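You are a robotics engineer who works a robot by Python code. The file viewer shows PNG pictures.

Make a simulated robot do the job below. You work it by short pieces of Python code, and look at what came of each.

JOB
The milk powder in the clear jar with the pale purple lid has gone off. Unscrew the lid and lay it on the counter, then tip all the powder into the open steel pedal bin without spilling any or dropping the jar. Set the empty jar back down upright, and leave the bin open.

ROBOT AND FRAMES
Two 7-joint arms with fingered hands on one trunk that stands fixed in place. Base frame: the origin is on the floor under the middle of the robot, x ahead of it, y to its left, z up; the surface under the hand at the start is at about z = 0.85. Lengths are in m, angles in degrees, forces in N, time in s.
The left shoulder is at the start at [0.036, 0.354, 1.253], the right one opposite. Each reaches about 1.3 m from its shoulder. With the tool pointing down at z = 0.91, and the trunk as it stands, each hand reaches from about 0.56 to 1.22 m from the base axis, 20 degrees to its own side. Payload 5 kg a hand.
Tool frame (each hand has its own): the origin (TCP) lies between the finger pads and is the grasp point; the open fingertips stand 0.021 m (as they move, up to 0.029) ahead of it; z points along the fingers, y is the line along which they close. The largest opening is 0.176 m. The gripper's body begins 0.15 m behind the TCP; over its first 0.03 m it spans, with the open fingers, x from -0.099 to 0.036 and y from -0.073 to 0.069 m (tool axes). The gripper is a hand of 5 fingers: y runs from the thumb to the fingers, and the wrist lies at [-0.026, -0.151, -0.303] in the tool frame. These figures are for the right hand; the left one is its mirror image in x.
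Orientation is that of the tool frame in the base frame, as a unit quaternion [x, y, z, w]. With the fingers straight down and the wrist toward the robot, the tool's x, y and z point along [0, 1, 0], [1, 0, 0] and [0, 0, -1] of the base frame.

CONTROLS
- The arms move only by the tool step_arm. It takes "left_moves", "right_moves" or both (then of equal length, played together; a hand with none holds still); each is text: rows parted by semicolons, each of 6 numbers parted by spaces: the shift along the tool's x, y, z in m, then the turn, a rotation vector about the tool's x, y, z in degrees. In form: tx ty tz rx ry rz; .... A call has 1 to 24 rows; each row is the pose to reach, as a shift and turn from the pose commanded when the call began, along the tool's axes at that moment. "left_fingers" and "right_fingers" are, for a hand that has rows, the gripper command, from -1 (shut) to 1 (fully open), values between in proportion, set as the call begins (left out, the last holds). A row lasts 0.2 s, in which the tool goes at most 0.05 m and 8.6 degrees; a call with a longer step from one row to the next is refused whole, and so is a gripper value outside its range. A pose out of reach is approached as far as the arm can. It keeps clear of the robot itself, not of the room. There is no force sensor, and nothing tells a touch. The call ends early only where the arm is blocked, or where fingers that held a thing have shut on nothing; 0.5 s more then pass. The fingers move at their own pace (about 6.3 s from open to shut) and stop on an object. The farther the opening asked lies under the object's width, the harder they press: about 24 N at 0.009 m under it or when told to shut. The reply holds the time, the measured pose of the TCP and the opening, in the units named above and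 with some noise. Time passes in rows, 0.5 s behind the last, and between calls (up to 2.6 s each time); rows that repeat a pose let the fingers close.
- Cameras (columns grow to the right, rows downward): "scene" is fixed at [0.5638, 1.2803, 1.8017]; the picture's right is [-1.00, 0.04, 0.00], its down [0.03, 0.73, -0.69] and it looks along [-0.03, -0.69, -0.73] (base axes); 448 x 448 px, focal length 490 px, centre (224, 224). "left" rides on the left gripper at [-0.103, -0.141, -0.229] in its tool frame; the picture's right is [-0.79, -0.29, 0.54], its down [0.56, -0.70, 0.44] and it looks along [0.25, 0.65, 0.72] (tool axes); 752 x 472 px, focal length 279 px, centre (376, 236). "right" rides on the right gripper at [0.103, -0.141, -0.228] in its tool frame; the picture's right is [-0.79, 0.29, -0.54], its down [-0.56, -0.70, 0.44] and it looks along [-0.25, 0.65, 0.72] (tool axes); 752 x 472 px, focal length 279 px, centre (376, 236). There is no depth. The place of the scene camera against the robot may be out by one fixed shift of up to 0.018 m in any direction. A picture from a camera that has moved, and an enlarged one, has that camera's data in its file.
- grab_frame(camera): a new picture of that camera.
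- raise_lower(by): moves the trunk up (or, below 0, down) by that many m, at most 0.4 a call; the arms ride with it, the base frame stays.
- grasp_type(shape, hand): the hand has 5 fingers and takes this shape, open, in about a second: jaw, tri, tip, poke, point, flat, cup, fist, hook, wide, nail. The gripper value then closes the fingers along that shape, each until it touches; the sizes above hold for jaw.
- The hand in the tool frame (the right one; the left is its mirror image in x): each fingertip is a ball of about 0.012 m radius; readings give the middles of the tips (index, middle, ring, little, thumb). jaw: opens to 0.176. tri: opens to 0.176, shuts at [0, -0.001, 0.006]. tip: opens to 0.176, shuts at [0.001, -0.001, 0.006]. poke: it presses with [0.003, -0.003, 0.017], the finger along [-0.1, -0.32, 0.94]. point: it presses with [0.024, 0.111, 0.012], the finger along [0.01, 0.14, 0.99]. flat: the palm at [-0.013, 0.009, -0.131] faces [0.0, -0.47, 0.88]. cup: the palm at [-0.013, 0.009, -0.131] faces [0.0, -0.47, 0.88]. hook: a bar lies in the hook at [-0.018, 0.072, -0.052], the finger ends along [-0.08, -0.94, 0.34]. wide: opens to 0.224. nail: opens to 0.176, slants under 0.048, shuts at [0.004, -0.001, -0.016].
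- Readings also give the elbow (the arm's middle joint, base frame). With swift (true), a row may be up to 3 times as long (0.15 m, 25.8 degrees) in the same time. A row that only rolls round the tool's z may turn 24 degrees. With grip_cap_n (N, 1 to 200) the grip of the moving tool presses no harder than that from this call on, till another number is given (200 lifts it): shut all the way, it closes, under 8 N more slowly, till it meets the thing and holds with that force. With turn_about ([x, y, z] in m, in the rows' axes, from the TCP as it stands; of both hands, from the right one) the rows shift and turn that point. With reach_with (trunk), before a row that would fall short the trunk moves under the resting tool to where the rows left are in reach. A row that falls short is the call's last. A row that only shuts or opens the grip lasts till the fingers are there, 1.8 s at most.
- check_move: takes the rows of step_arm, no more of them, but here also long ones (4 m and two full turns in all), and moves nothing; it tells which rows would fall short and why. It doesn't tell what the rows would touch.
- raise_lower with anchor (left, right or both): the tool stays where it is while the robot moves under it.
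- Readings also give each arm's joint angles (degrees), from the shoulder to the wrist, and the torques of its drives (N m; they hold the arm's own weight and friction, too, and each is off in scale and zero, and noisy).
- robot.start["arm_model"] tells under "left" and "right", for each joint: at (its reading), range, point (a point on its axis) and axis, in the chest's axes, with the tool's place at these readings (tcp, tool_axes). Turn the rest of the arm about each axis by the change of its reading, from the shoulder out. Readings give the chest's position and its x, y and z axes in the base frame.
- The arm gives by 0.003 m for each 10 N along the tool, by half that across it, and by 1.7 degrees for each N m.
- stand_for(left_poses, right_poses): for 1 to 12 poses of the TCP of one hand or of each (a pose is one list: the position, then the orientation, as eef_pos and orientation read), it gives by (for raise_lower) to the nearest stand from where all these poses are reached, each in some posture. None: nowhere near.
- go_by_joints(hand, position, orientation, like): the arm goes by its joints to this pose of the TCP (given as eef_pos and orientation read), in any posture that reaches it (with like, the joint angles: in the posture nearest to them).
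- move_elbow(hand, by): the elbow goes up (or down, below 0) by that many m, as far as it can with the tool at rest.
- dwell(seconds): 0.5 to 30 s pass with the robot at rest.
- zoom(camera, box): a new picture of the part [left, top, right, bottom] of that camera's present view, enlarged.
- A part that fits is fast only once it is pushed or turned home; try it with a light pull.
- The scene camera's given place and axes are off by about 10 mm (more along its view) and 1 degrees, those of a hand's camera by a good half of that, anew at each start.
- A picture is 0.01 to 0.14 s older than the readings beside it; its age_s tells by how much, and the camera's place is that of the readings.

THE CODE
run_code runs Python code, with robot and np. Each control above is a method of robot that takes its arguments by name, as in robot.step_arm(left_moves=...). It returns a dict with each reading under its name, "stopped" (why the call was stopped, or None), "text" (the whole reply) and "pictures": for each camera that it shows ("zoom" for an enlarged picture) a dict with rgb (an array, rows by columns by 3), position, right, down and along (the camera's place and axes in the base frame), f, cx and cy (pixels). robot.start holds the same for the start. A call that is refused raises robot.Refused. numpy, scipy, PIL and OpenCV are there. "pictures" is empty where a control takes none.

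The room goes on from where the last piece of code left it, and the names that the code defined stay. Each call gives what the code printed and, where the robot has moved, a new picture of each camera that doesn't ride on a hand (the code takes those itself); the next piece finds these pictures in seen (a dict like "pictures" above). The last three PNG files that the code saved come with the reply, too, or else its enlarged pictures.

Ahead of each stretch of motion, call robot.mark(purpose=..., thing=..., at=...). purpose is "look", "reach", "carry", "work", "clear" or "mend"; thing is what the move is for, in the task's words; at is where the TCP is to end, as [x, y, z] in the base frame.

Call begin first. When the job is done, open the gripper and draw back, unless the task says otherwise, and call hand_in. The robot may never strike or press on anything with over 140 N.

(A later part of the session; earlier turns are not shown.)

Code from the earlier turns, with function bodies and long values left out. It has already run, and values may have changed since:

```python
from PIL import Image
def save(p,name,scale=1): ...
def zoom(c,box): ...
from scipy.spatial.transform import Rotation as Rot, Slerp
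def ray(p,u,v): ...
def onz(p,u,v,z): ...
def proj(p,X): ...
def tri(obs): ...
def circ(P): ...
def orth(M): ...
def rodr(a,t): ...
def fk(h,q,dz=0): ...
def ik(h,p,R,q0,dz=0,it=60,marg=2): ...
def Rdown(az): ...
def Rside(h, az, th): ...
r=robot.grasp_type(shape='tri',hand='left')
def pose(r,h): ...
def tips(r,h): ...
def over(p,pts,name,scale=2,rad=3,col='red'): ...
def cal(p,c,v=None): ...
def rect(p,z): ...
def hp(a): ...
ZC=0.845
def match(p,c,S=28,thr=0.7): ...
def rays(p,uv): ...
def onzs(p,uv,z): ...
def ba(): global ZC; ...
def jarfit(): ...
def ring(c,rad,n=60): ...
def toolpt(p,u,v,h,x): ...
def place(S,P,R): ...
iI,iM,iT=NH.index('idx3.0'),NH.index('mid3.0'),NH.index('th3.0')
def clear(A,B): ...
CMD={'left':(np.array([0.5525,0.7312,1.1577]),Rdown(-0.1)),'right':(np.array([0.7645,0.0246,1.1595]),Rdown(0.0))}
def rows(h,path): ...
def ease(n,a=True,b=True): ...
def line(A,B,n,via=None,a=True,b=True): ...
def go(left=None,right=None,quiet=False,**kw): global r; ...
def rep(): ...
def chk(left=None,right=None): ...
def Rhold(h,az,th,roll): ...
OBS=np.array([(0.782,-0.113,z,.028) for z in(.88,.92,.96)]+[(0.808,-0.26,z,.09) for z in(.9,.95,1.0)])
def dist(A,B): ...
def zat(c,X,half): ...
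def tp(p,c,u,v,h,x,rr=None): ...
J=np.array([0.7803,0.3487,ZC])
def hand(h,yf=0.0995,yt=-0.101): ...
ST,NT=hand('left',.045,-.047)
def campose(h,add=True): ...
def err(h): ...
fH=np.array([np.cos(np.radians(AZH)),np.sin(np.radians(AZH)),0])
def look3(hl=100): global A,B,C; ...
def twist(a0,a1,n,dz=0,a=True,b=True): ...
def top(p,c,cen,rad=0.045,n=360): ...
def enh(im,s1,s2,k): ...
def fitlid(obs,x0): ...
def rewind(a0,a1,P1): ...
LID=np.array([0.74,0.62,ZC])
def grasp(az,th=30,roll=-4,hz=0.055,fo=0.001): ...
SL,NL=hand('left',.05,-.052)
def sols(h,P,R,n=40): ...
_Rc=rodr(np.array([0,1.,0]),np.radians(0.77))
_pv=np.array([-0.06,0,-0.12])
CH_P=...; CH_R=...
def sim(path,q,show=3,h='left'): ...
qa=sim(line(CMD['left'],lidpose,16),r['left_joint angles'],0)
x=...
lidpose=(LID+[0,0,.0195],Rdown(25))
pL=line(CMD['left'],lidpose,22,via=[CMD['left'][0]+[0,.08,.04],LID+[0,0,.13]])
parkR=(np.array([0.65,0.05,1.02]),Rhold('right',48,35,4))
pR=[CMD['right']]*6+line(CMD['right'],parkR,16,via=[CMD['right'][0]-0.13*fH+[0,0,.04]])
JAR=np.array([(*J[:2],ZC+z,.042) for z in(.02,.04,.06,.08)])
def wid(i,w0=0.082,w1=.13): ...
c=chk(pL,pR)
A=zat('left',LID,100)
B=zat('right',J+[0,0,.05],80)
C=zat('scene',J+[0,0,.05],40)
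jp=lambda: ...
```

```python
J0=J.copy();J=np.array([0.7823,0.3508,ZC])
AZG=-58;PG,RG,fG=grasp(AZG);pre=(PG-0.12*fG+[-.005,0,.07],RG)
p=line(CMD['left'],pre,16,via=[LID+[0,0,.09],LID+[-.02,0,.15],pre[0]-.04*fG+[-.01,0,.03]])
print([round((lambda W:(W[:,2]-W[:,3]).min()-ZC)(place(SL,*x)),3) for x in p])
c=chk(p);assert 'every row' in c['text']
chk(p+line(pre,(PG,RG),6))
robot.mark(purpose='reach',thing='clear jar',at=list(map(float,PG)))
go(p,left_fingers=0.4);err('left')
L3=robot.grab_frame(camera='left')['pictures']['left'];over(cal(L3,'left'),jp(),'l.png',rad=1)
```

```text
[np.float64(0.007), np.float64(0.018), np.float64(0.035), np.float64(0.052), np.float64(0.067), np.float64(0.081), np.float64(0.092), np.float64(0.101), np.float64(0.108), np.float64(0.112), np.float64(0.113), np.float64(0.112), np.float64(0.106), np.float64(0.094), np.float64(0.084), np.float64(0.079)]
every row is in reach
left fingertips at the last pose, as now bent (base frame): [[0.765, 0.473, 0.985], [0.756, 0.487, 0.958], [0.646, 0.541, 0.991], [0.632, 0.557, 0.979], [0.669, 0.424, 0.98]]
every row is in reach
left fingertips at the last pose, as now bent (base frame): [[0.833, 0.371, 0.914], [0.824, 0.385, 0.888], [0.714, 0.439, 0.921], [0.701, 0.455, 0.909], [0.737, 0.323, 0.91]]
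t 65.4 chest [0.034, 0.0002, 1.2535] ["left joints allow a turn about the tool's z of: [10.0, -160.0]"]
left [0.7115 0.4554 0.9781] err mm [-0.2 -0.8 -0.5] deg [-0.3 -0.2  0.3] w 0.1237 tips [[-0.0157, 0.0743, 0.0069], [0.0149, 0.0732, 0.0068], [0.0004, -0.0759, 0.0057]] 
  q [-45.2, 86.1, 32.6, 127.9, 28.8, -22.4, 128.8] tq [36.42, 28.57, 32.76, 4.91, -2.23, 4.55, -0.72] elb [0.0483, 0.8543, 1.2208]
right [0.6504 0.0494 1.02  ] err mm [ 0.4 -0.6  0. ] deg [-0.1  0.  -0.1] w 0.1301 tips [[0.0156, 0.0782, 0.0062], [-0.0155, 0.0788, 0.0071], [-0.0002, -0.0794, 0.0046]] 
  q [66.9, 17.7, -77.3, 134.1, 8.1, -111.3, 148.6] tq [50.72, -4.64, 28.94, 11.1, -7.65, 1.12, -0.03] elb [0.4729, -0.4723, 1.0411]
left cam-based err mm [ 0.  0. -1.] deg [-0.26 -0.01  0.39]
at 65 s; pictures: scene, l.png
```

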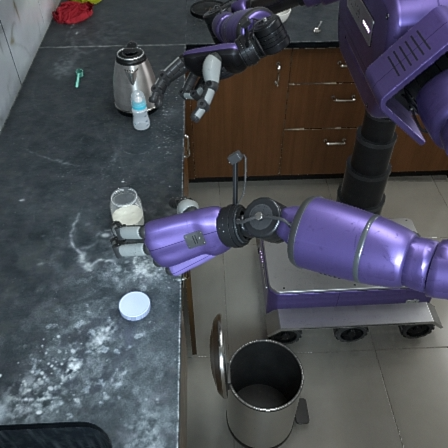

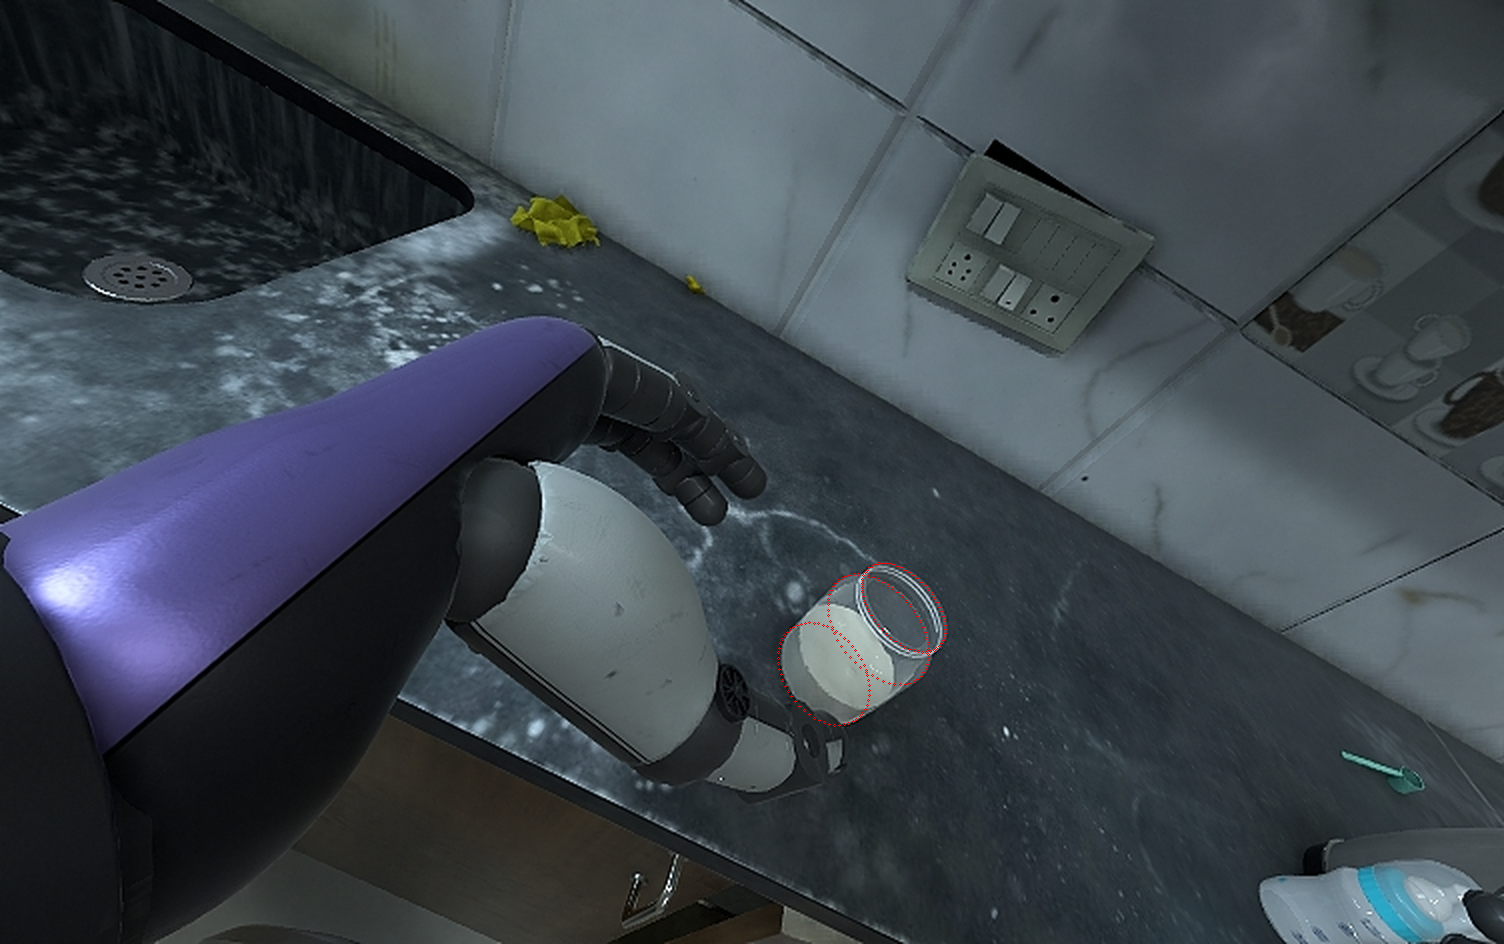

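```python
r=robot.move_elbow(hand='left',by=-0.25);rep();print(r['stopped']);P,R=err('left')
```

```text
t 69.0 chest [0.034, -0.0004, 1.2536] []
left [0.7127 0.4567 0.9781] err mm [ 1.   0.5 -0.5] deg [ 0.   0.4 -0. ] w 0.1237 tips [[-0.0157, 0.0743, 0.0069], [0.0149, 0.0732, 0.0068], [0.0004, -0.0759, 0.0057]] 
  q [-7.1, 57.0, 13.5, 127.7, 54.1, -45.8, 84.0] tq [34.35, 38.97, 28.51, 13.2, -0.85, 7.13, -0.67] elb [0.021, 0.7786, 0.9843]
right [0.6504 0.0494 1.0201] err mm [ 0.4 -0.6  0.1] deg [-0.1  0.  -0.1] w 0.1301 tips [[0.0156, 0.0782, 0.0062], [-0.0155, 0.0788, 0.0071], [-0.0002, -0.0794, 0.0046]] 
  q [66.7, 17.7, -77.2, 134.1, 7.9, -111.3, 148.4] tq [50.97, -4.65, 28.26, 10.02, -7.53, 1.24, 0.1] elb [0.4758, -0.4714, 1.0408]
None
left cam-based err mm [ 0.7  0.3 -0.7] deg [-0.01  0.33  0.05]
at 69 s; pictures: scene
```

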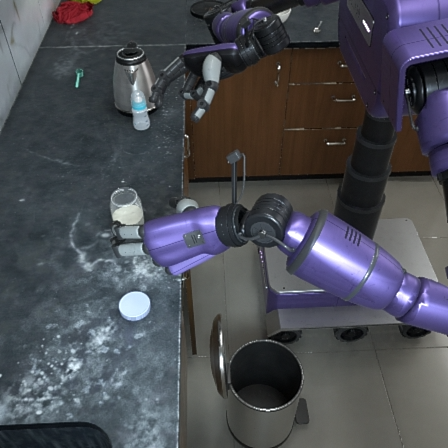

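```python
PG,RG,fG=grasp(AZG,31,0,0.054,0.001);Wp=place(SL,PG,RG);print('clear',(Wp[:,2]-Wp[:,3]).min()-ZC,Wp[[iI,iM,iT],2]-ZC)
JT=RG.T@(J-PG);AT=RG.T@np.array([0,0,1.])   # jar base and axis in the tool frame
WR=np.array([.026,-.151,-.303]);hv=-(RG@WR);H0=np.degrees(np.arctan2(hv[1],hv[0]));print('hand azimuth',H0)
BIN=np.array([0.401,0.549,0.345])
def Rz(a): return Rot.from_rotvec([0,0,np.radians(a)]).as_matrix()
HP=-15.
def pour(phi):
    h=Rz(HP)@[1,0,0];t=np.cross(h,[0,0,1.])
    R=Rot.from_rotvec(np.radians(phi)*h).as_matrix()@Rz(HP-H0)@RG
    from scipy.interpolate import PchipInterpolator as PI
    k=[0,45,90,125,170];mo=float(PI(k,[-.045,-.035,-.025,-.008,.005])(phi));mz=float(PI(k,[.56,.505,.455,.445,.462])(phi))
    M=np.r_[BIN[:2],mz]+mo*t
    return M-R@(JT+0.1035*AT),R
rimp=np.c_[ring(BIN,.122,48),np.full(48,.004)];wall=np.vstack([rimp-[0,0,d,0] for d in(0,.03,.06,.09)])
tt=np.linspace(0,2*np.pi,36);lidp=np.vstack([np.c_[.532+.012*np.sin(tt)*k,.549+.123*k*np.cos(tt),.475+.123*k*np.sin(tt),np.full(36,.01)] for k in(1,.7,.4,.1)])
stalk=np.array([(*(np.array([-.103,-.141,-.229])*(1-t)+np.array([.026,-.13,-.27])*t),.02) for t in np.linspace(0,1,6)])
SJ=np.vstack([SL,stalk,[(*(JT+z*AT),.045) for z in(.02,.05,.08)]])
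def cl(p): W=place(SJ,*p);return round(dist(W,wall),3),round(dist(W,lidp),3),round((np.hypot(np.maximum(0,.61-W[:,0]),np.maximum(0,W[:,2]-ZC))-W[:,3]).min(),3)
lift=(PG+[0,0,.035],RG)
carry=line(lift,pour(0),24,via=[lift[0]+[-.12,.08,.06],[0.36,0.60,1.02],[0.40,0.60,0.75]])
print([cl(p) for p in carry]);print([(a,cl(pour(a))) for a in range(0,171,10)])
print('max step',max(np.linalg.norm(a[0]-b[0]) for a,b in zip(carry,carry[1:])))
q=sim(line(pre,(PG,RG),4)+carry+[pour(a) for a in range(5,171,5)],r['left_joint angles'],4)
chk([(PG,RG)]+carry[1::2]+[pour(a) for a in range(17,171,17)])
```

```text
clear 0.011930536515056045 [0.0668 0.0404 0.0547]
hand azimuth -29.062437149491252
[(np.float64(0.59), np.float64(0.354), np.float64(0.013)), (np.float64(0.588), np.float64(0.352), np.float64(0.018)), (np.float64(0.584), np.float64(0.348), np.float64(0.025)), (np.float64(0.579), np.float64(0.343), np.float64(0.032)), (np.float64(0.571), np.float64(0.329), np.float64(0.038)), (np.float64(0.563), np.float64(0.315), np.float64(0.041)), (np.float64(0.554), np.float64(0.302), np.float64(0.041)), (np.float64(0.543), np.float64(0.289), np.float64(0.04)), (np.float64(0.532), np.float64(0.276), np.float64(0.046)), (np.float64(0.518), np.float64(0.261), np.float64(0.058)), (np.float64(0.502), np.float64(0.246), np.float64(0.073)), (np.float64(0.483), np.float64(0.23), np.float64(0.089)), (np.float64(0.46), np.float64(0.212), np.float64(0.099)), (np.float64(0.434), np.float64(0.192), np.float64(0.112)), (np.float64(0.403), np.float64(0.169), np.float64(0.126)), (np.float64(0.367), np.float64(0.146), np.float64(0.136)), (np.float64(0.328), np.float64(0.122), np.float64(0.143)), (np.float64(0.287), np.float64(0.102), np.float64(0.147)), (np.float64(0.244), np.float64(0.086), np.float64(0.148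)), (np.float64(0.2), np.float64(0.08), np.float64(0.148)), (np.float64(0.161), np.float64(0.069), np.float64(0.146)), (np.float64(0.133), np.float64(0.066), np.float64(0.145)), (np.float64(0.114), np.float64(0.062), np.float64(0.144)), (np.float64(0.103), np.float64(0.06), np.float64(0.144))]
[(0, (np.float64(0.103), np.float64(0.06), np.float64(0.144))), (10, (np.float64(0.087), np.float64(0.059), np.float64(0.143))), (20, (np.float64(0.074), np.float64(0.057), np.float64(0.142))), (30, (np.float64(0.065), np.float64(0.053), np.float64(0.142))), (40, (np.float64(0.058), np.float64(0.05), np.float64(0.141))), (50, (np.float64(0.054), np.float64(0.049), np.float64(0.139))), (60, (np.float64(0.052), np.float64(0.047), np.float64(0.137))), (70, (np.float64(0.051), np.float64(0.045), np.float64(0.136))), (80, (np.float64(0.054), np.float64(0.045), np.float64(0.136))), (90, (np.float64(0.053), np.float64(0.047), np.float64(0.136))), (100, (np.float64(0.052), np.float64(0.049), np.float64(0.137))), (110, (np.float64(0.049), np.float64(0.052), np.float64(0.14))), (120, (np.float64(0.048), np.float64(0.056), np.float64(0.143))), (130, (np.float64(0.051), np.float64(0.061), np.float64(0.146))), (140, (np.float64(0.055), np.float64(0.065), np.float64(0.149))), (150, (np.float64(0.049), np.float64(0.069), np.float64(0.153))), (160, (np.float64(0.046), np.float64(0.074), np.float64(0.157))), (170, (np.float64(0.047), np.float64(0.077), np.float64(0.162)))]
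max step 0.0455524580340117
  3 [0.78  0.354 0.908] [  8.  44.  -8. 123.  33. -48.  87.] 0.0 elb [0.11 0.7  0.89] wr [0.51 0.51 1.04]
  7 [0.717 0.395 0.965] [ -1.  51.   4. 133.  37. -50.  91.] 0.0 elb [0.06 0.74 0.94] wr [0.44 0.54 1.1 ]
  11 [0.584 0.475 0.969] [-35.  48.  35. 142.  49. -42.  83.] 0.0005 elb [-0.13  0.74  0.98] wr [0.3  0.61 1.1 ]
  12 [0.553 0.494 0.961] [-41.  44.  40. 142.  55. -39.  76.] 0.0046 elb [-0.17  0.72  0.99] wr [0.27 0.63 1.09]
  13 [0.524 0.512 0.949] [-46.  40.  44. 142.  60. -37.  69.] 0.0048 elb [-0.21  0.69  1.  ] wr [0.24 0.64 1.08]
  15 [0.474 0.543 0.912] [-55.  34.  47. 141.  67. -29.  58.] 0.0 elb [-0.28  0.66  1.03] wr [0.19 0.66 1.05]
  19 [0.415 0.584 0.789] [-64.  33.  37. 130.  92. -12.  23.] 0.0 elb [-0.31  0.64  1.07] wr [0.12 0.69 0.92]
  23 [0.405 0.596 0.619] [-46.  18.  29. 112. 106. -23. -10.] 0.0 elb [-0.29  0.52  0.93] wr [0.11 0.69 0.75]
  27 [0.41  0.595 0.514] [-36.  10.  29.  98. 110. -29. -25.] 0.0 elb [-0.24  0.46  0.86] wr [0.11 0.68 0.65]
  31 [0.413 0.606 0.492] [-31.  -1.  36.  96. 111. -33. -53.] 0.0 elb [-0.21  0.37  0.83] wr [0.1  0.64 0.62]
  35 [0.415 0.615 0.477] [-24. -10.  45.  92. 116. -41. -84.] 0.0 elb [-0.16  0.29  0.8 ] wr [0.09 0.61 0.58]
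  39 [0.416 0.621 0.464] [ -17.  -15.   54.   85.  122.  -53. -114.] 0.0 elb [-0.1   0.25  0.79] wr [0.09 0.59 0.53]
  43 [0.417 0.621 0.456] [ -12.  -15.   60.   76.  126.  -66. -139.] 0.0 elb [-0.06  0.25  0.78] wr [0.08 0.58 0.48]
  47 [0.415 0.614 0.461] [  -8.  -14.   63.   67.  128.  -79. -162.] 0.0 elb [-0.04  0.27  0.77] wr [0.08 0.57 0.44]
  50 [0.411 0.602 0.468] [  16.  -14.  109.   61.   90. -110. -170.] 0.0032 elb [0.14 0.27 0.76] wr [0.08 0.57 0.41]
  51 [0.41  0.598 0.47 ] [  17.  -14.  111.   64.   88. -113. -170.] 0.0226 elb [0.15 0.27 0.77] wr [0.07 0.57 0.43]
  52 [0.409 0.593 0.473] [  16.  -15.  109.   67.   89. -113. -170.] 0.0417 elb [0.14 0.26 0.77] wr [0.07 0.58 0.44]
  53 [0.408 0.589 0.477] [  15.  -16.  107.   70.   91. -113. -170.] 0.0608 elb [0.13 0.25 0.77] wr [0.07 0.58 0.45]
  54 [0.407 0.585 0.48 ] [  14.  -17.  105.   72.   92. -113. -170.] 0.08 elb [0.13 0.24 0.77] wr [0.07 0.59 0.47]
  55 [0.406 0.58  0.484] [  13.  -18.  103.   75.   93. -113. -170.] 0.0993 elb [0.12 0.24 0.77] wr [0.06 0.59 0.48]
  56 [0.404 0.575 0.488] [  12.  -18.  102.   77.   94. -113. -170.] 0.1185 elb [0.11 0.23 0.77] wr [0.06 0.6  0.49]
  57 [0.403 0.57  0.491] [  11.  -19.  100.   80.   95. -113. -170.] 0.1378 elb [0.11 0.23 0.77] wr [0.06 0.61 0.51]
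  58 [0.402 0.566 0.495] [  10.  -19.   98.   82.   96. -113. -170.] 0.157 elb [0.1  0.22 0.77] wr [0.06 0.61 0.52]
  59 [0.4   0.561 0.5  ] [   9.  -20.   96.   85.   96. -113. -170.] 0.1762 elb [0.09 0.22 0.77] wr [0.06 0.62 0.54]
  60 [0.399 0.556 0.504] [   8.  -20.   95.   87.   96. -113. -170.] 0.1952 elb [0.08 0.22 0.77] wr [0.06 0.63 0.56]
  61 [0.398 0.551 0.508] [   7.  -20.   93.   90.   97. -113. -170.] 0.2142 elb [0.07 0.22 0.77] wr [0.06 0.64 0.57]
left hand would fall short: row 20, 21, 22, 23 (row 20: the arm would meet the robot's body; short by 0.009 m and 8.0 degrees; another posture of the arm reaches the last pose; with reach_with the robot looks for a place from which the rows are in reach)
left fingertips at the last pose, as now bent (base frame): [[0.427, 0.481, 0.509], [0.413, 0.482, 0.537], [0.29, 0.535, 0.504], [0.271, 0.534, 0.517], [0.381, 0.625, 0.5]]
at 69 s; pictures: scene
```

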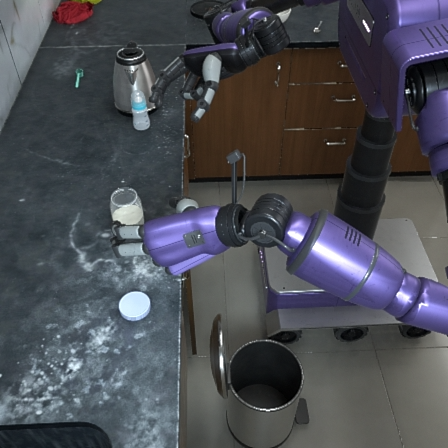

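```python
def mkcarry(n=24,hm=None):
    c=line(lift,pour(0),n,via=[lift[0]+[-.10,.10,.06],[0.40,0.68,0.98],[0.41,0.63,0.75]]);ts=ease(n)
    from scipy.interpolate import PchipInterpolator as PI
    f=PI([0,.35,.68,1],[H0,H0+.15*(hm-H0),hm,HP])
    return [(P,Rz(float(f(t))-H0)@RG) for (P,_),t in zip(c,ts)]
def quiet_sim(path,q):
    Q=[];em=0
    for P,R in path:q,e=ik('left',P,R,q);Q.append(q);em=max(em,e)
    return np.array(Q),em
for HP,hm in((0,0),(0,10),(5,15),(10,10),(10,20),(15,15),(20,20),(20,30),(30,30)):
    carry=mkcarry(24,hm)
    Q,em=quiet_sim(line(pre,(PG,RG),4)+carry+[pour(a) for a in range(5,171,5)],r['left_joint angles'])
    c=robot.check_move(left_moves=rows('left',[(PG,RG)]+carry[3:12:4]+carry[12:22]+[carry[-1]]+[pour(a) for a in range(26,171,18)]))
    print(HP,hm,round(em,4),'j4max',Q[:,3].max().round(),Q[27].round(),Q[-1].round(),'maxdq',np.abs(np.diff(Q[4:],axis=0)).max().round(),c['text'].split('\n')[0][:150])
```

```text
0 0 0.0 j4max 141.0 [-45.  17.  14. 104.  38.   7.  59.] [-15.  -3.  33.  53. -31.  91. -71.] maxdq 9.0 every row is in reach
0 10 0.0127 j4max 142.0 [-45.  17.  14. 104.  37.   7.  60.] [-15.  -3.  34.  53. -31.  92. -71.] maxdq 10.0 every row is in reach
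5 15 0.0226 j4max 142.0 [-43.   9.  18. 105.  36.   4.  56.] [-14.  -7.  37.  55. -32.  90. -73.] maxdq 12.0 left hand would fall short: row 5, 6, 7 (row 5: joint 4 at its end (1 is at the shoulder); short by 0.028 m and 7.0 degrees; another posture of the ar
10 10 0.0129 j4max 142.0 [-42.   2.  21. 107.  32.   2.  57.] [-12. -11.  44.  56. -35.  89. -73.] maxdq 10.0 every row is in reach
10 20 0.0318 j4max 142.0 [-42.   2.  21. 107.  32.   2.  56.] [-12. -11.  43.  56. -35.  89. -73.] maxdq 13.0 left hand would fall short: row 4, 5, 6, 7, 8 (row 4: joint 4 at its end (1 is at the shoulder); short by 0.023 m and 4.0 degrees; another posture of 
15 15 0.0228 j4max 142.0 [-40.  -6.  24. 108.  31.   0.  53.] [-12. -13.  43.  56. -32.  87. -77.] maxdq 12.0 left hand would fall short: row 5, 6, 7 (row 5: joint 4 at its end (1 is at the shoulder); short by 0.03 m and 7.0 degrees; another posture of the arm
20 20 0.0322 j4max 142.0 [-38. -13.  27. 109.  26.  -1.  54.] [-13. -13.  38.  57. -24.  84. -83.] maxdq 13.0 left hand would fall short: row 4, 5, 6, 7, 8 (row 4: joint 4 at its end (1 is at the shoulder); short by 0.023 m and 4.0 degrees; another posture of 
20 30 0.0485 j4max 142.0 [-38. -12.  27. 109.  -8.  -1.  89.] [-13. -13.  38.  57. -24.  84. -83.] maxdq 27.0 left hand would fall short: row 4, 5, 6, 7, 8, 9 (row 4: joint 4 at its end (1 is at the shoulder); short by 0.069 m and 13.0 degrees; another posture
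30 30 0.0488 j4max 142.0 [-35. -21.  28. 110. -81.  -6. 158.] [ -17.   -0.    3.   57. -162.  -82.   71.] maxdq 18.0 left hand would fall short: row 4, 5, 6, 7, 8, 9 (row 4: joint 4 at its end (1 is at the shoulder); short by 0.069 m and 13.0 degrees; another posture
at 69 s; pictures: scene
```

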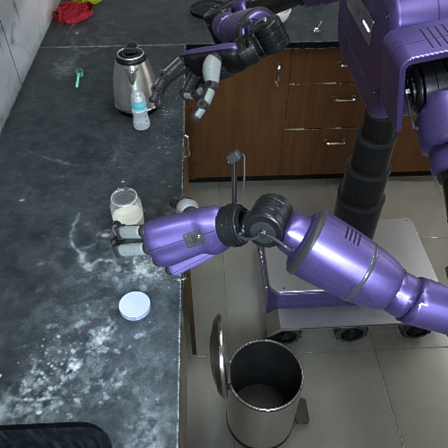

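```python
CMD['left']=(CMD['left'][0]+[.0005,.0002,-.0005],CMD['left'][1])
p=line(CMD['left'],(PG,RG),9,via=[PG-0.05*fG+[0,0,.012]])
JAR=np.array([(*J[:2],ZC+z,.042) for z in(.02,.04,.06,.075)])
print([round(float(dist(place(hand('left',.068,-.069)[0],*x),JAR)),3) for x in p])
robot.mark(purpose='reach',thing='clear jar',at=list(map(float,PG)))
go(p,left_fingers=0.27);P,R=err('left')
assert not r['stopped'] and np.linalg.norm((P+pose(r,'left')[0])/2-PG)<0.003
go([CMD['left']],left_fingers=-1)
look3()
```

```text
[0.08, 0.062, 0.047, 0.034, 0.024, 0.018, 0.015, 0.015, 0.014]
t 71.9 chest [0.0339, -0.0004, 1.2536] ["left joints allow a turn about the tool's z of: [350.0, -110.0]"]
left [0.7786 0.3547 0.908 ] err mm [-1.5  0.4  0.3] deg [-0.3  0.5 -0.2] w 0.1121 tips [[-0.0149, 0.0681, 0.0067], [0.015, 0.0681, 0.0066], [0.0, -0.07, 0.0049]] 
  q [8.0, 43.4, -6.7, 123.2, 33.7, -48.5, 85.2] tq [45.34, 29.7, 24.65, 21.65, -1.19, 7.39, -0.52] elb [0.1009, 0.6927, 0.8918]
right [0.6503 0.0493 1.0199] err mm [ 0.3 -0.7 -0.1] deg [-0.1  0.  -0.1] w 0.1301 tips [[0.0156, 0.0782, 0.0062], [-0.0155, 0.0788, 0.0071], [-0.0002, -0.0794, 0.0046]] 
  q [66.7, 17.7, -77.2, 134.2, 7.9, -111.2, 148.4] tq [50.57, -5.66, 28.57, 11.01, -7.3, 1.14, -0.07] elb [0.4758, -0.4714, 1.0408]
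left cam-based err mm [-0.9  1.1 -0.5] deg [-0.28  0.52 -0.19]
t 74.2 chest [0.034, -0.0004, 1.2536] ["left joints allow a turn about the tool's z of: [350.0, -110.0]"]
left [0.7787 0.3543 0.9071] err mm [-1.4 -0.  -0.6] deg [-0.2  0.6 -0.1] w 0.0735 tips [[-0.0163, 0.0479, 0.0073], [0.0156, 0.0483, 0.0079], [0.0001, -0.0523, 0.0051]] 
  q [8.2, 43.3, -6.7, 123.2, 33.6, -48.7, 85.3] tq [44.24, 27.64, 23.65, 19.98, -1.08, 7.31, -0.73] elb [0.0998, 0.6928, 0.8882]
right [0.6504 0.0493 1.02  ] err mm [ 0.4 -0.7  0. ] deg [-0.1  0.  -0.1] w 0.1301 tips [[0.0156, 0.0782, 0.0062], [-0.0155, 0.0788, 0.0071], [-0.0002, -0.0794, 0.0046]] 
  q [66.7, 17.7, -77.2, 134.2, 7.9, -111.2, 148.4] tq [50.18, -5.71, 29.23, 10.65, -7.5, 1.33, 0.14] elb [0.4758, -0.4714, 1.0408]
at 74 s; pictures: scene, l.png, r.png, s.png
```

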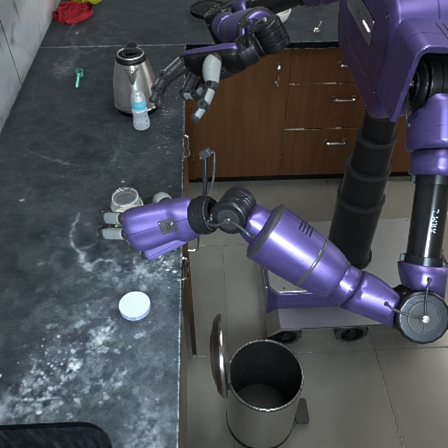

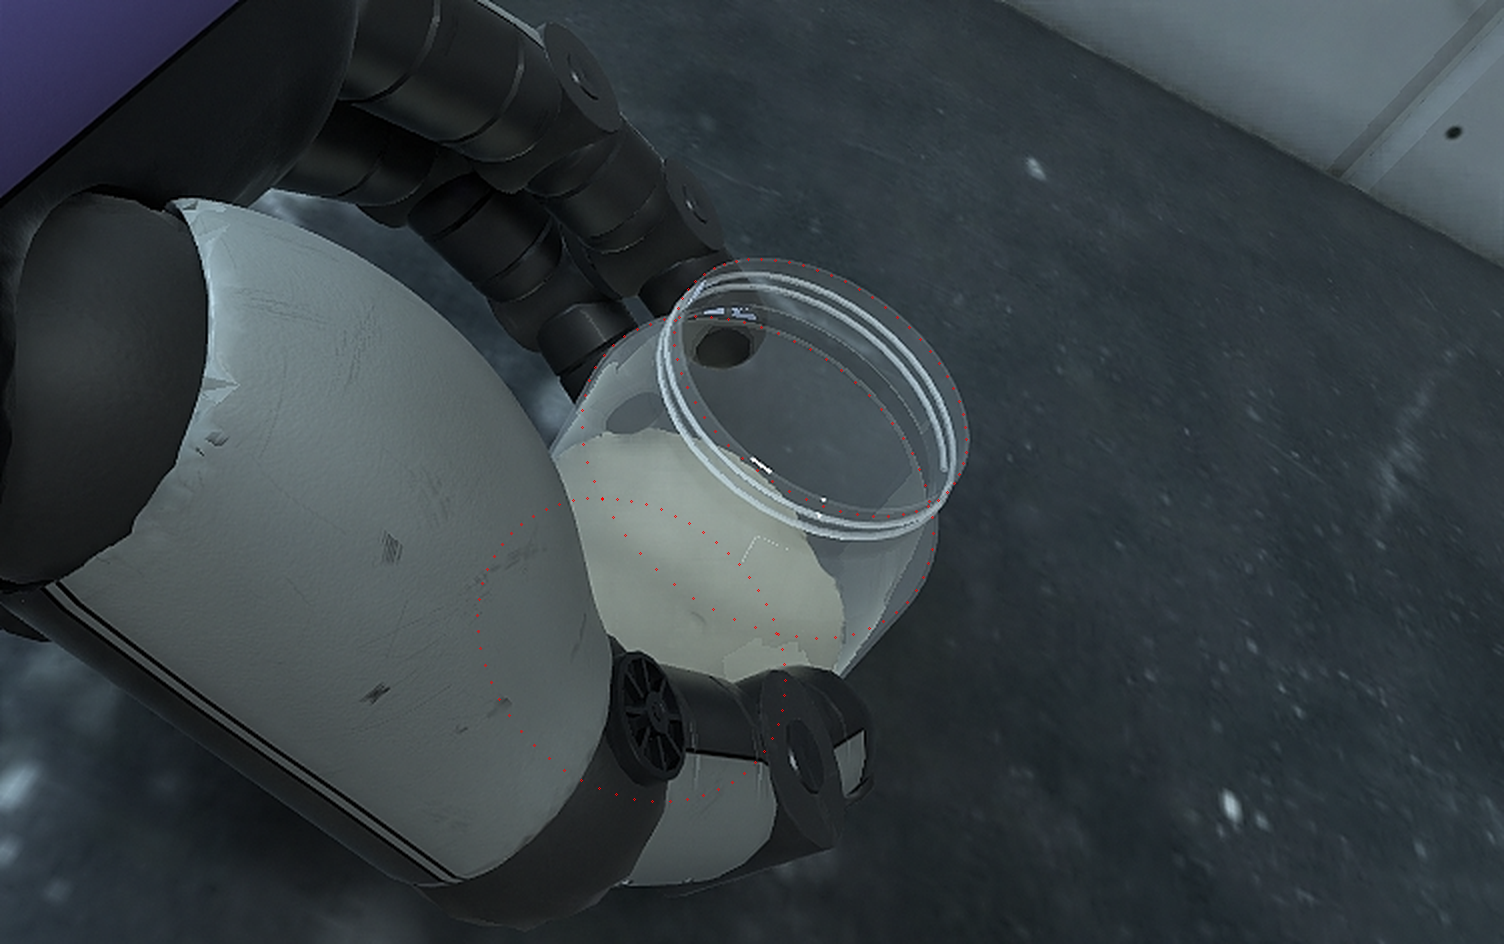

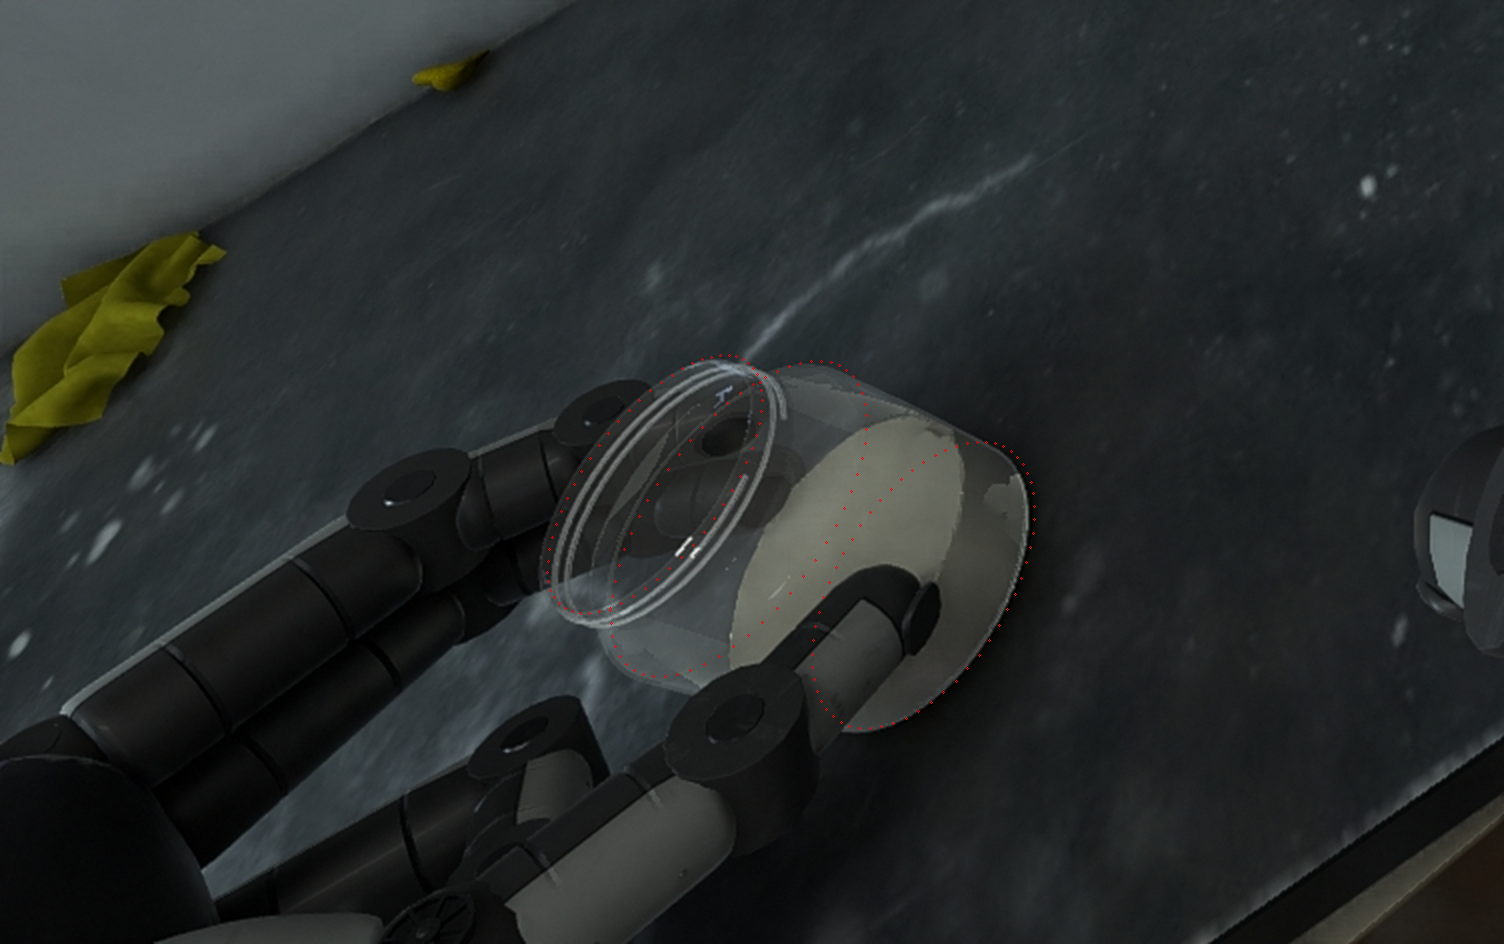

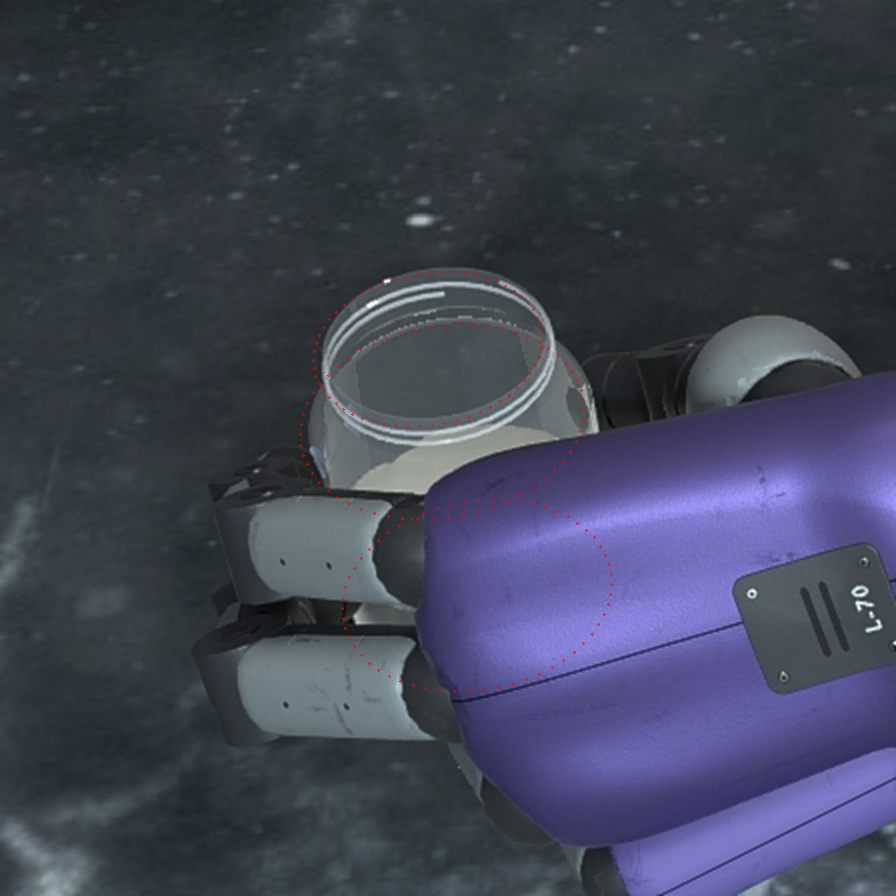

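```python
BOX=[300,210,500,410];G0=zoom('left',BOX)
lift=(PG+[-.008,.006,.035],RG)
HP=2.
robot.mark(purpose='carry',thing='clear jar',at=list(map(float,pour(0)[0])))
go(line(CMD['left'],lift,5,via=[PG+[0,0,.02]],b=False))
G1=zoom('left',BOX)
def side(*ps,name='g.png'):
    im=np.hstack([np.asarray(p['rgb'])[:,200:560] for p in ps]).astype(np.uint8);Image.fromarray(im).resize((im.shape[1]*2,im.shape[0]*2),Image.LANCZOS).save(name)
side(G0,G1)
from scipy.interpolate import PchipInterpolator as PI
def mkcarry(n=24,A0=None):
    c=line(lift,pour(0),n,via=[lift[0]+[-.10,.10,.06],[0.41,0.68,0.98],[0.41,0.63,0.75]]);ts=ease(n)
    f=PI([0,.45,.85,1],[H0,H0,HP-2,HP])
    return [(P,Rz(float(f(t))-H0)@RG) for (P,_),t in zip(c,ts)]
for HP in(-8,-4,0,3,6,10,14):
    carry=mkcarry()
    Q,em=quiet_sim(carry+[pour(a) for a in range(5,171,5)],r['left_joint angles'])
    c=robot.check_move(left_moves=rows('left',carry[3:12:4]+carry[12:22]+[carry[-1]]+[pour(a) for a in range(17,171,17)]))
    print(HP,round(em,4),'j4max',Q[:,3].max().round(),Q[23].round(),Q[-1].round(),'maxdq',np.abs(np.diff(Q,axis=0)).max().round(),np.min([cl(p) for p in carry[2:]],0),np.min([cl(pour(a)) for a in range(0,171,10)],0),c['text'].split('\n')[0][:150])
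```

```text
t 75.7 chest [0.0341, -0.0003, 1.2538] ["left joints allow a turn about the tool's z of: [360.0, -110.0]"]
left [0.7719 0.3606 0.9424] err mm [-0.2  0.3 -0.3] deg [-0.2  0.6 -0.1] w 0.0734 tips [[-0.0155, 0.0479, 0.0076], [0.0156, 0.0483, 0.0079], [0.0001, -0.0523, 0.0051]] 
  q [9.2, 45.4, -5.1, 125.6, 35.7, -51.6, 86.7] tq [43.65, 28.82, 24.55, 20.24, -1.59, 7.49, -0.11] elb [0.1071, 0.7081, 0.905]
right [0.6506 0.0492 1.0198] err mm [ 0.6 -0.8 -0.2] deg [-0.1  0.  -0.1] w 0.1301 tips [[0.0156, 0.0782, 0.0062], [-0.0155, 0.0788, 0.0071], [-0.0002, -0.0794, 0.0046]] 
  q [66.6, 17.8, -77.3, 134.2, 7.8, -111.2, 148.5] tq [50.78, -5.71, 28.84, 11.39, -7.43, 1.13, 0.2] elb [0.4758, -0.4714, 1.0408]
-8 0.2215 j4max 134.0 [-37.   5.  30. 101. 106. -24. -22.] [  10.  -21.   98.   91.   95. -113. -170.] maxdq 21.0 [0.103 0.069 0.024] [0.046 0.058 0.149] left hand would fall short: row 21, 22, 23, 24 (row 21: the arm would meet the robot's body; short by 0.017 m and 19.0 degrees; another posture of the
-4 0.0 j4max 134.0 [-47.  34.   2. 102.  74.  20.  35.] [-19.  13.   3.  52.  -3.  89. -84.] maxdq 14.0 [0.103 0.072 0.024] [0.046 0.065 0.156] every row is in reach
0 0.0001 j4max 134.0 [-46.  23.  10. 104.  65.  12.  36.] [-19.   6.  14.  53. -12.  88. -80.] maxdq 10.0 [0.103 0.076 0.024] [0.046 0.073 0.164] every row is in reach
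3 0.0 j4max 134.0 [-45.  15.  14. 105.  58.   8.  38.] [-18.   1.  22.  54. -18.  88. -79.] maxdq 10.0 [0.103 0.078 0.024] [0.046 0.075 0.162] every row is in reach
6 0.0001 j4max 134.0 [-44.   9.  17. 106.  52.   5.  41.] [-16.  -3.  28.  55. -23.  87. -77.] maxdq 10.0 [0.103 0.08  0.024] [0.046 0.076 0.161] every row is in reach
10 0.0001 j4max 134.0 [-42.   2.  21. 107.  45.   2.  44.] [-15.  -8.  35.  56. -27.  87. -77.] maxdq 11.0 [0.103 0.083 0.024] [0.046 0.074 0.158] every row is in reach
14 0.0001 j4max 134.0 [-40.  -4.  23. 108.  38.   1.  47.] [-12. -12.  42.  56. -31.  87. -77.] maxdq 12.0 [0.103 0.086 0.024] [0.046 0.071 0.156] every row is in reach
at 76 s; pictures: scene, g.png
```

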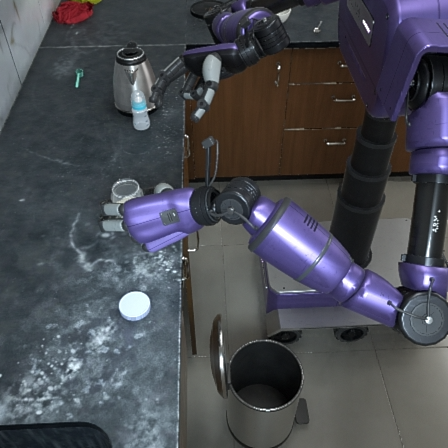

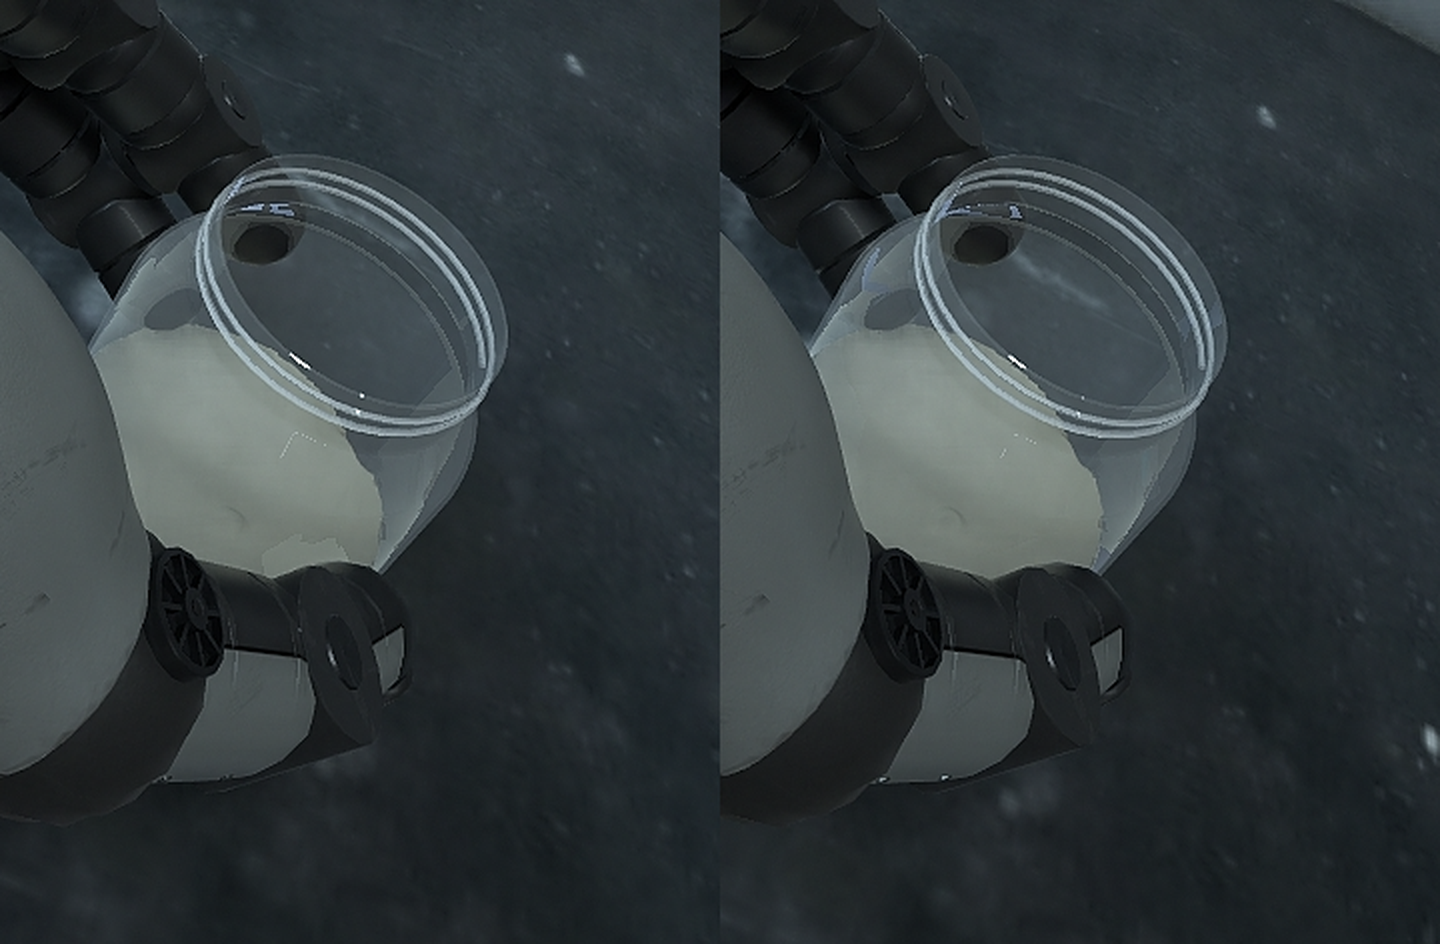

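```python
HP=4.;carry=mkcarry();print(max(np.linalg.norm(a[0]-b[0]) for a,b in zip(carry,carry[1:])))
c=chk(carry);assert 'every row' in c['text']
go(carry);err('left')
G2=zoom('left',BOX)
L4=robot.grab_frame(camera='left')['pictures']['left'];over(cal(L4,'left'),ring(BIN,.12),'l.png',rad=2)
C=zat('scene',BIN+[0,0,.08],85);over(cal(C,'scene'),ring(BIN,.12),'s.png',rad=2);side(G0,G2)
chk([pour(a) for a in np.linspace(7,170,24)])
```

```text
0.04409234142176636
every row is in reach
left fingertips at the last pose, as now bent (base frame): [[0.424, 0.633, 0.524], [0.41, 0.639, 0.499], [0.279, 0.638, 0.538], [0.261, 0.645, 0.524], [0.373, 0.546, 0.513]]
t 81.4 chest [0.0335, -0.0002, 1.254] ["left joints allow a turn about the tool's z of: [240.0, -20.0]"]
left [0.3903 0.5941 0.5145] err mm [-3.8 -1.5  0.9] deg [-0.   0.3  0.2] w 0.0734 tips [[-0.0155, 0.0479, 0.0076], [0.0156, 0.0483, 0.0079], [-0.0009, -0.052, 0.0049]] 
  q [-45.1, 14.3, 14.1, 105.3, 65.0, 7.8, 31.1] tq [-8.2, 18.11, 15.44, 23.94, -0.51, 6.41, -0.45] elb [-0.2997, 0.4852, 0.9084]
right [0.6506 0.0494 1.0202] err mm [ 0.6 -0.6  0.2] deg [-0.1  0.  -0.1] w 0.1301 tips [[0.0156, 0.0782, 0.0062], [-0.0155, 0.0788, 0.0071], [-0.0002, -0.0794, 0.0046]] 
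  q [66.6, 17.8, -77.2, 134.1, 7.9, -111.1, 148.4] tq [50.64, -5.99, 28.72, 10.07, -7.4, 0.91, 0.01] elb [0.4735, -0.4731, 1.0426]
left cam-based err mm [-3.  -0.6  0.9] deg [-0.07  0.2   0.11]
every row is in reach
left fingertips at the last pose, as now bent (base frame): [[0.432, 0.515, 0.507], [0.419, 0.511, 0.533], [0.289, 0.486, 0.498], [0.272, 0.481, 0.513], [0.37, 0.595, 0.503]]
at 81 s; pictures: scene, l.png, s.png, g.png
```

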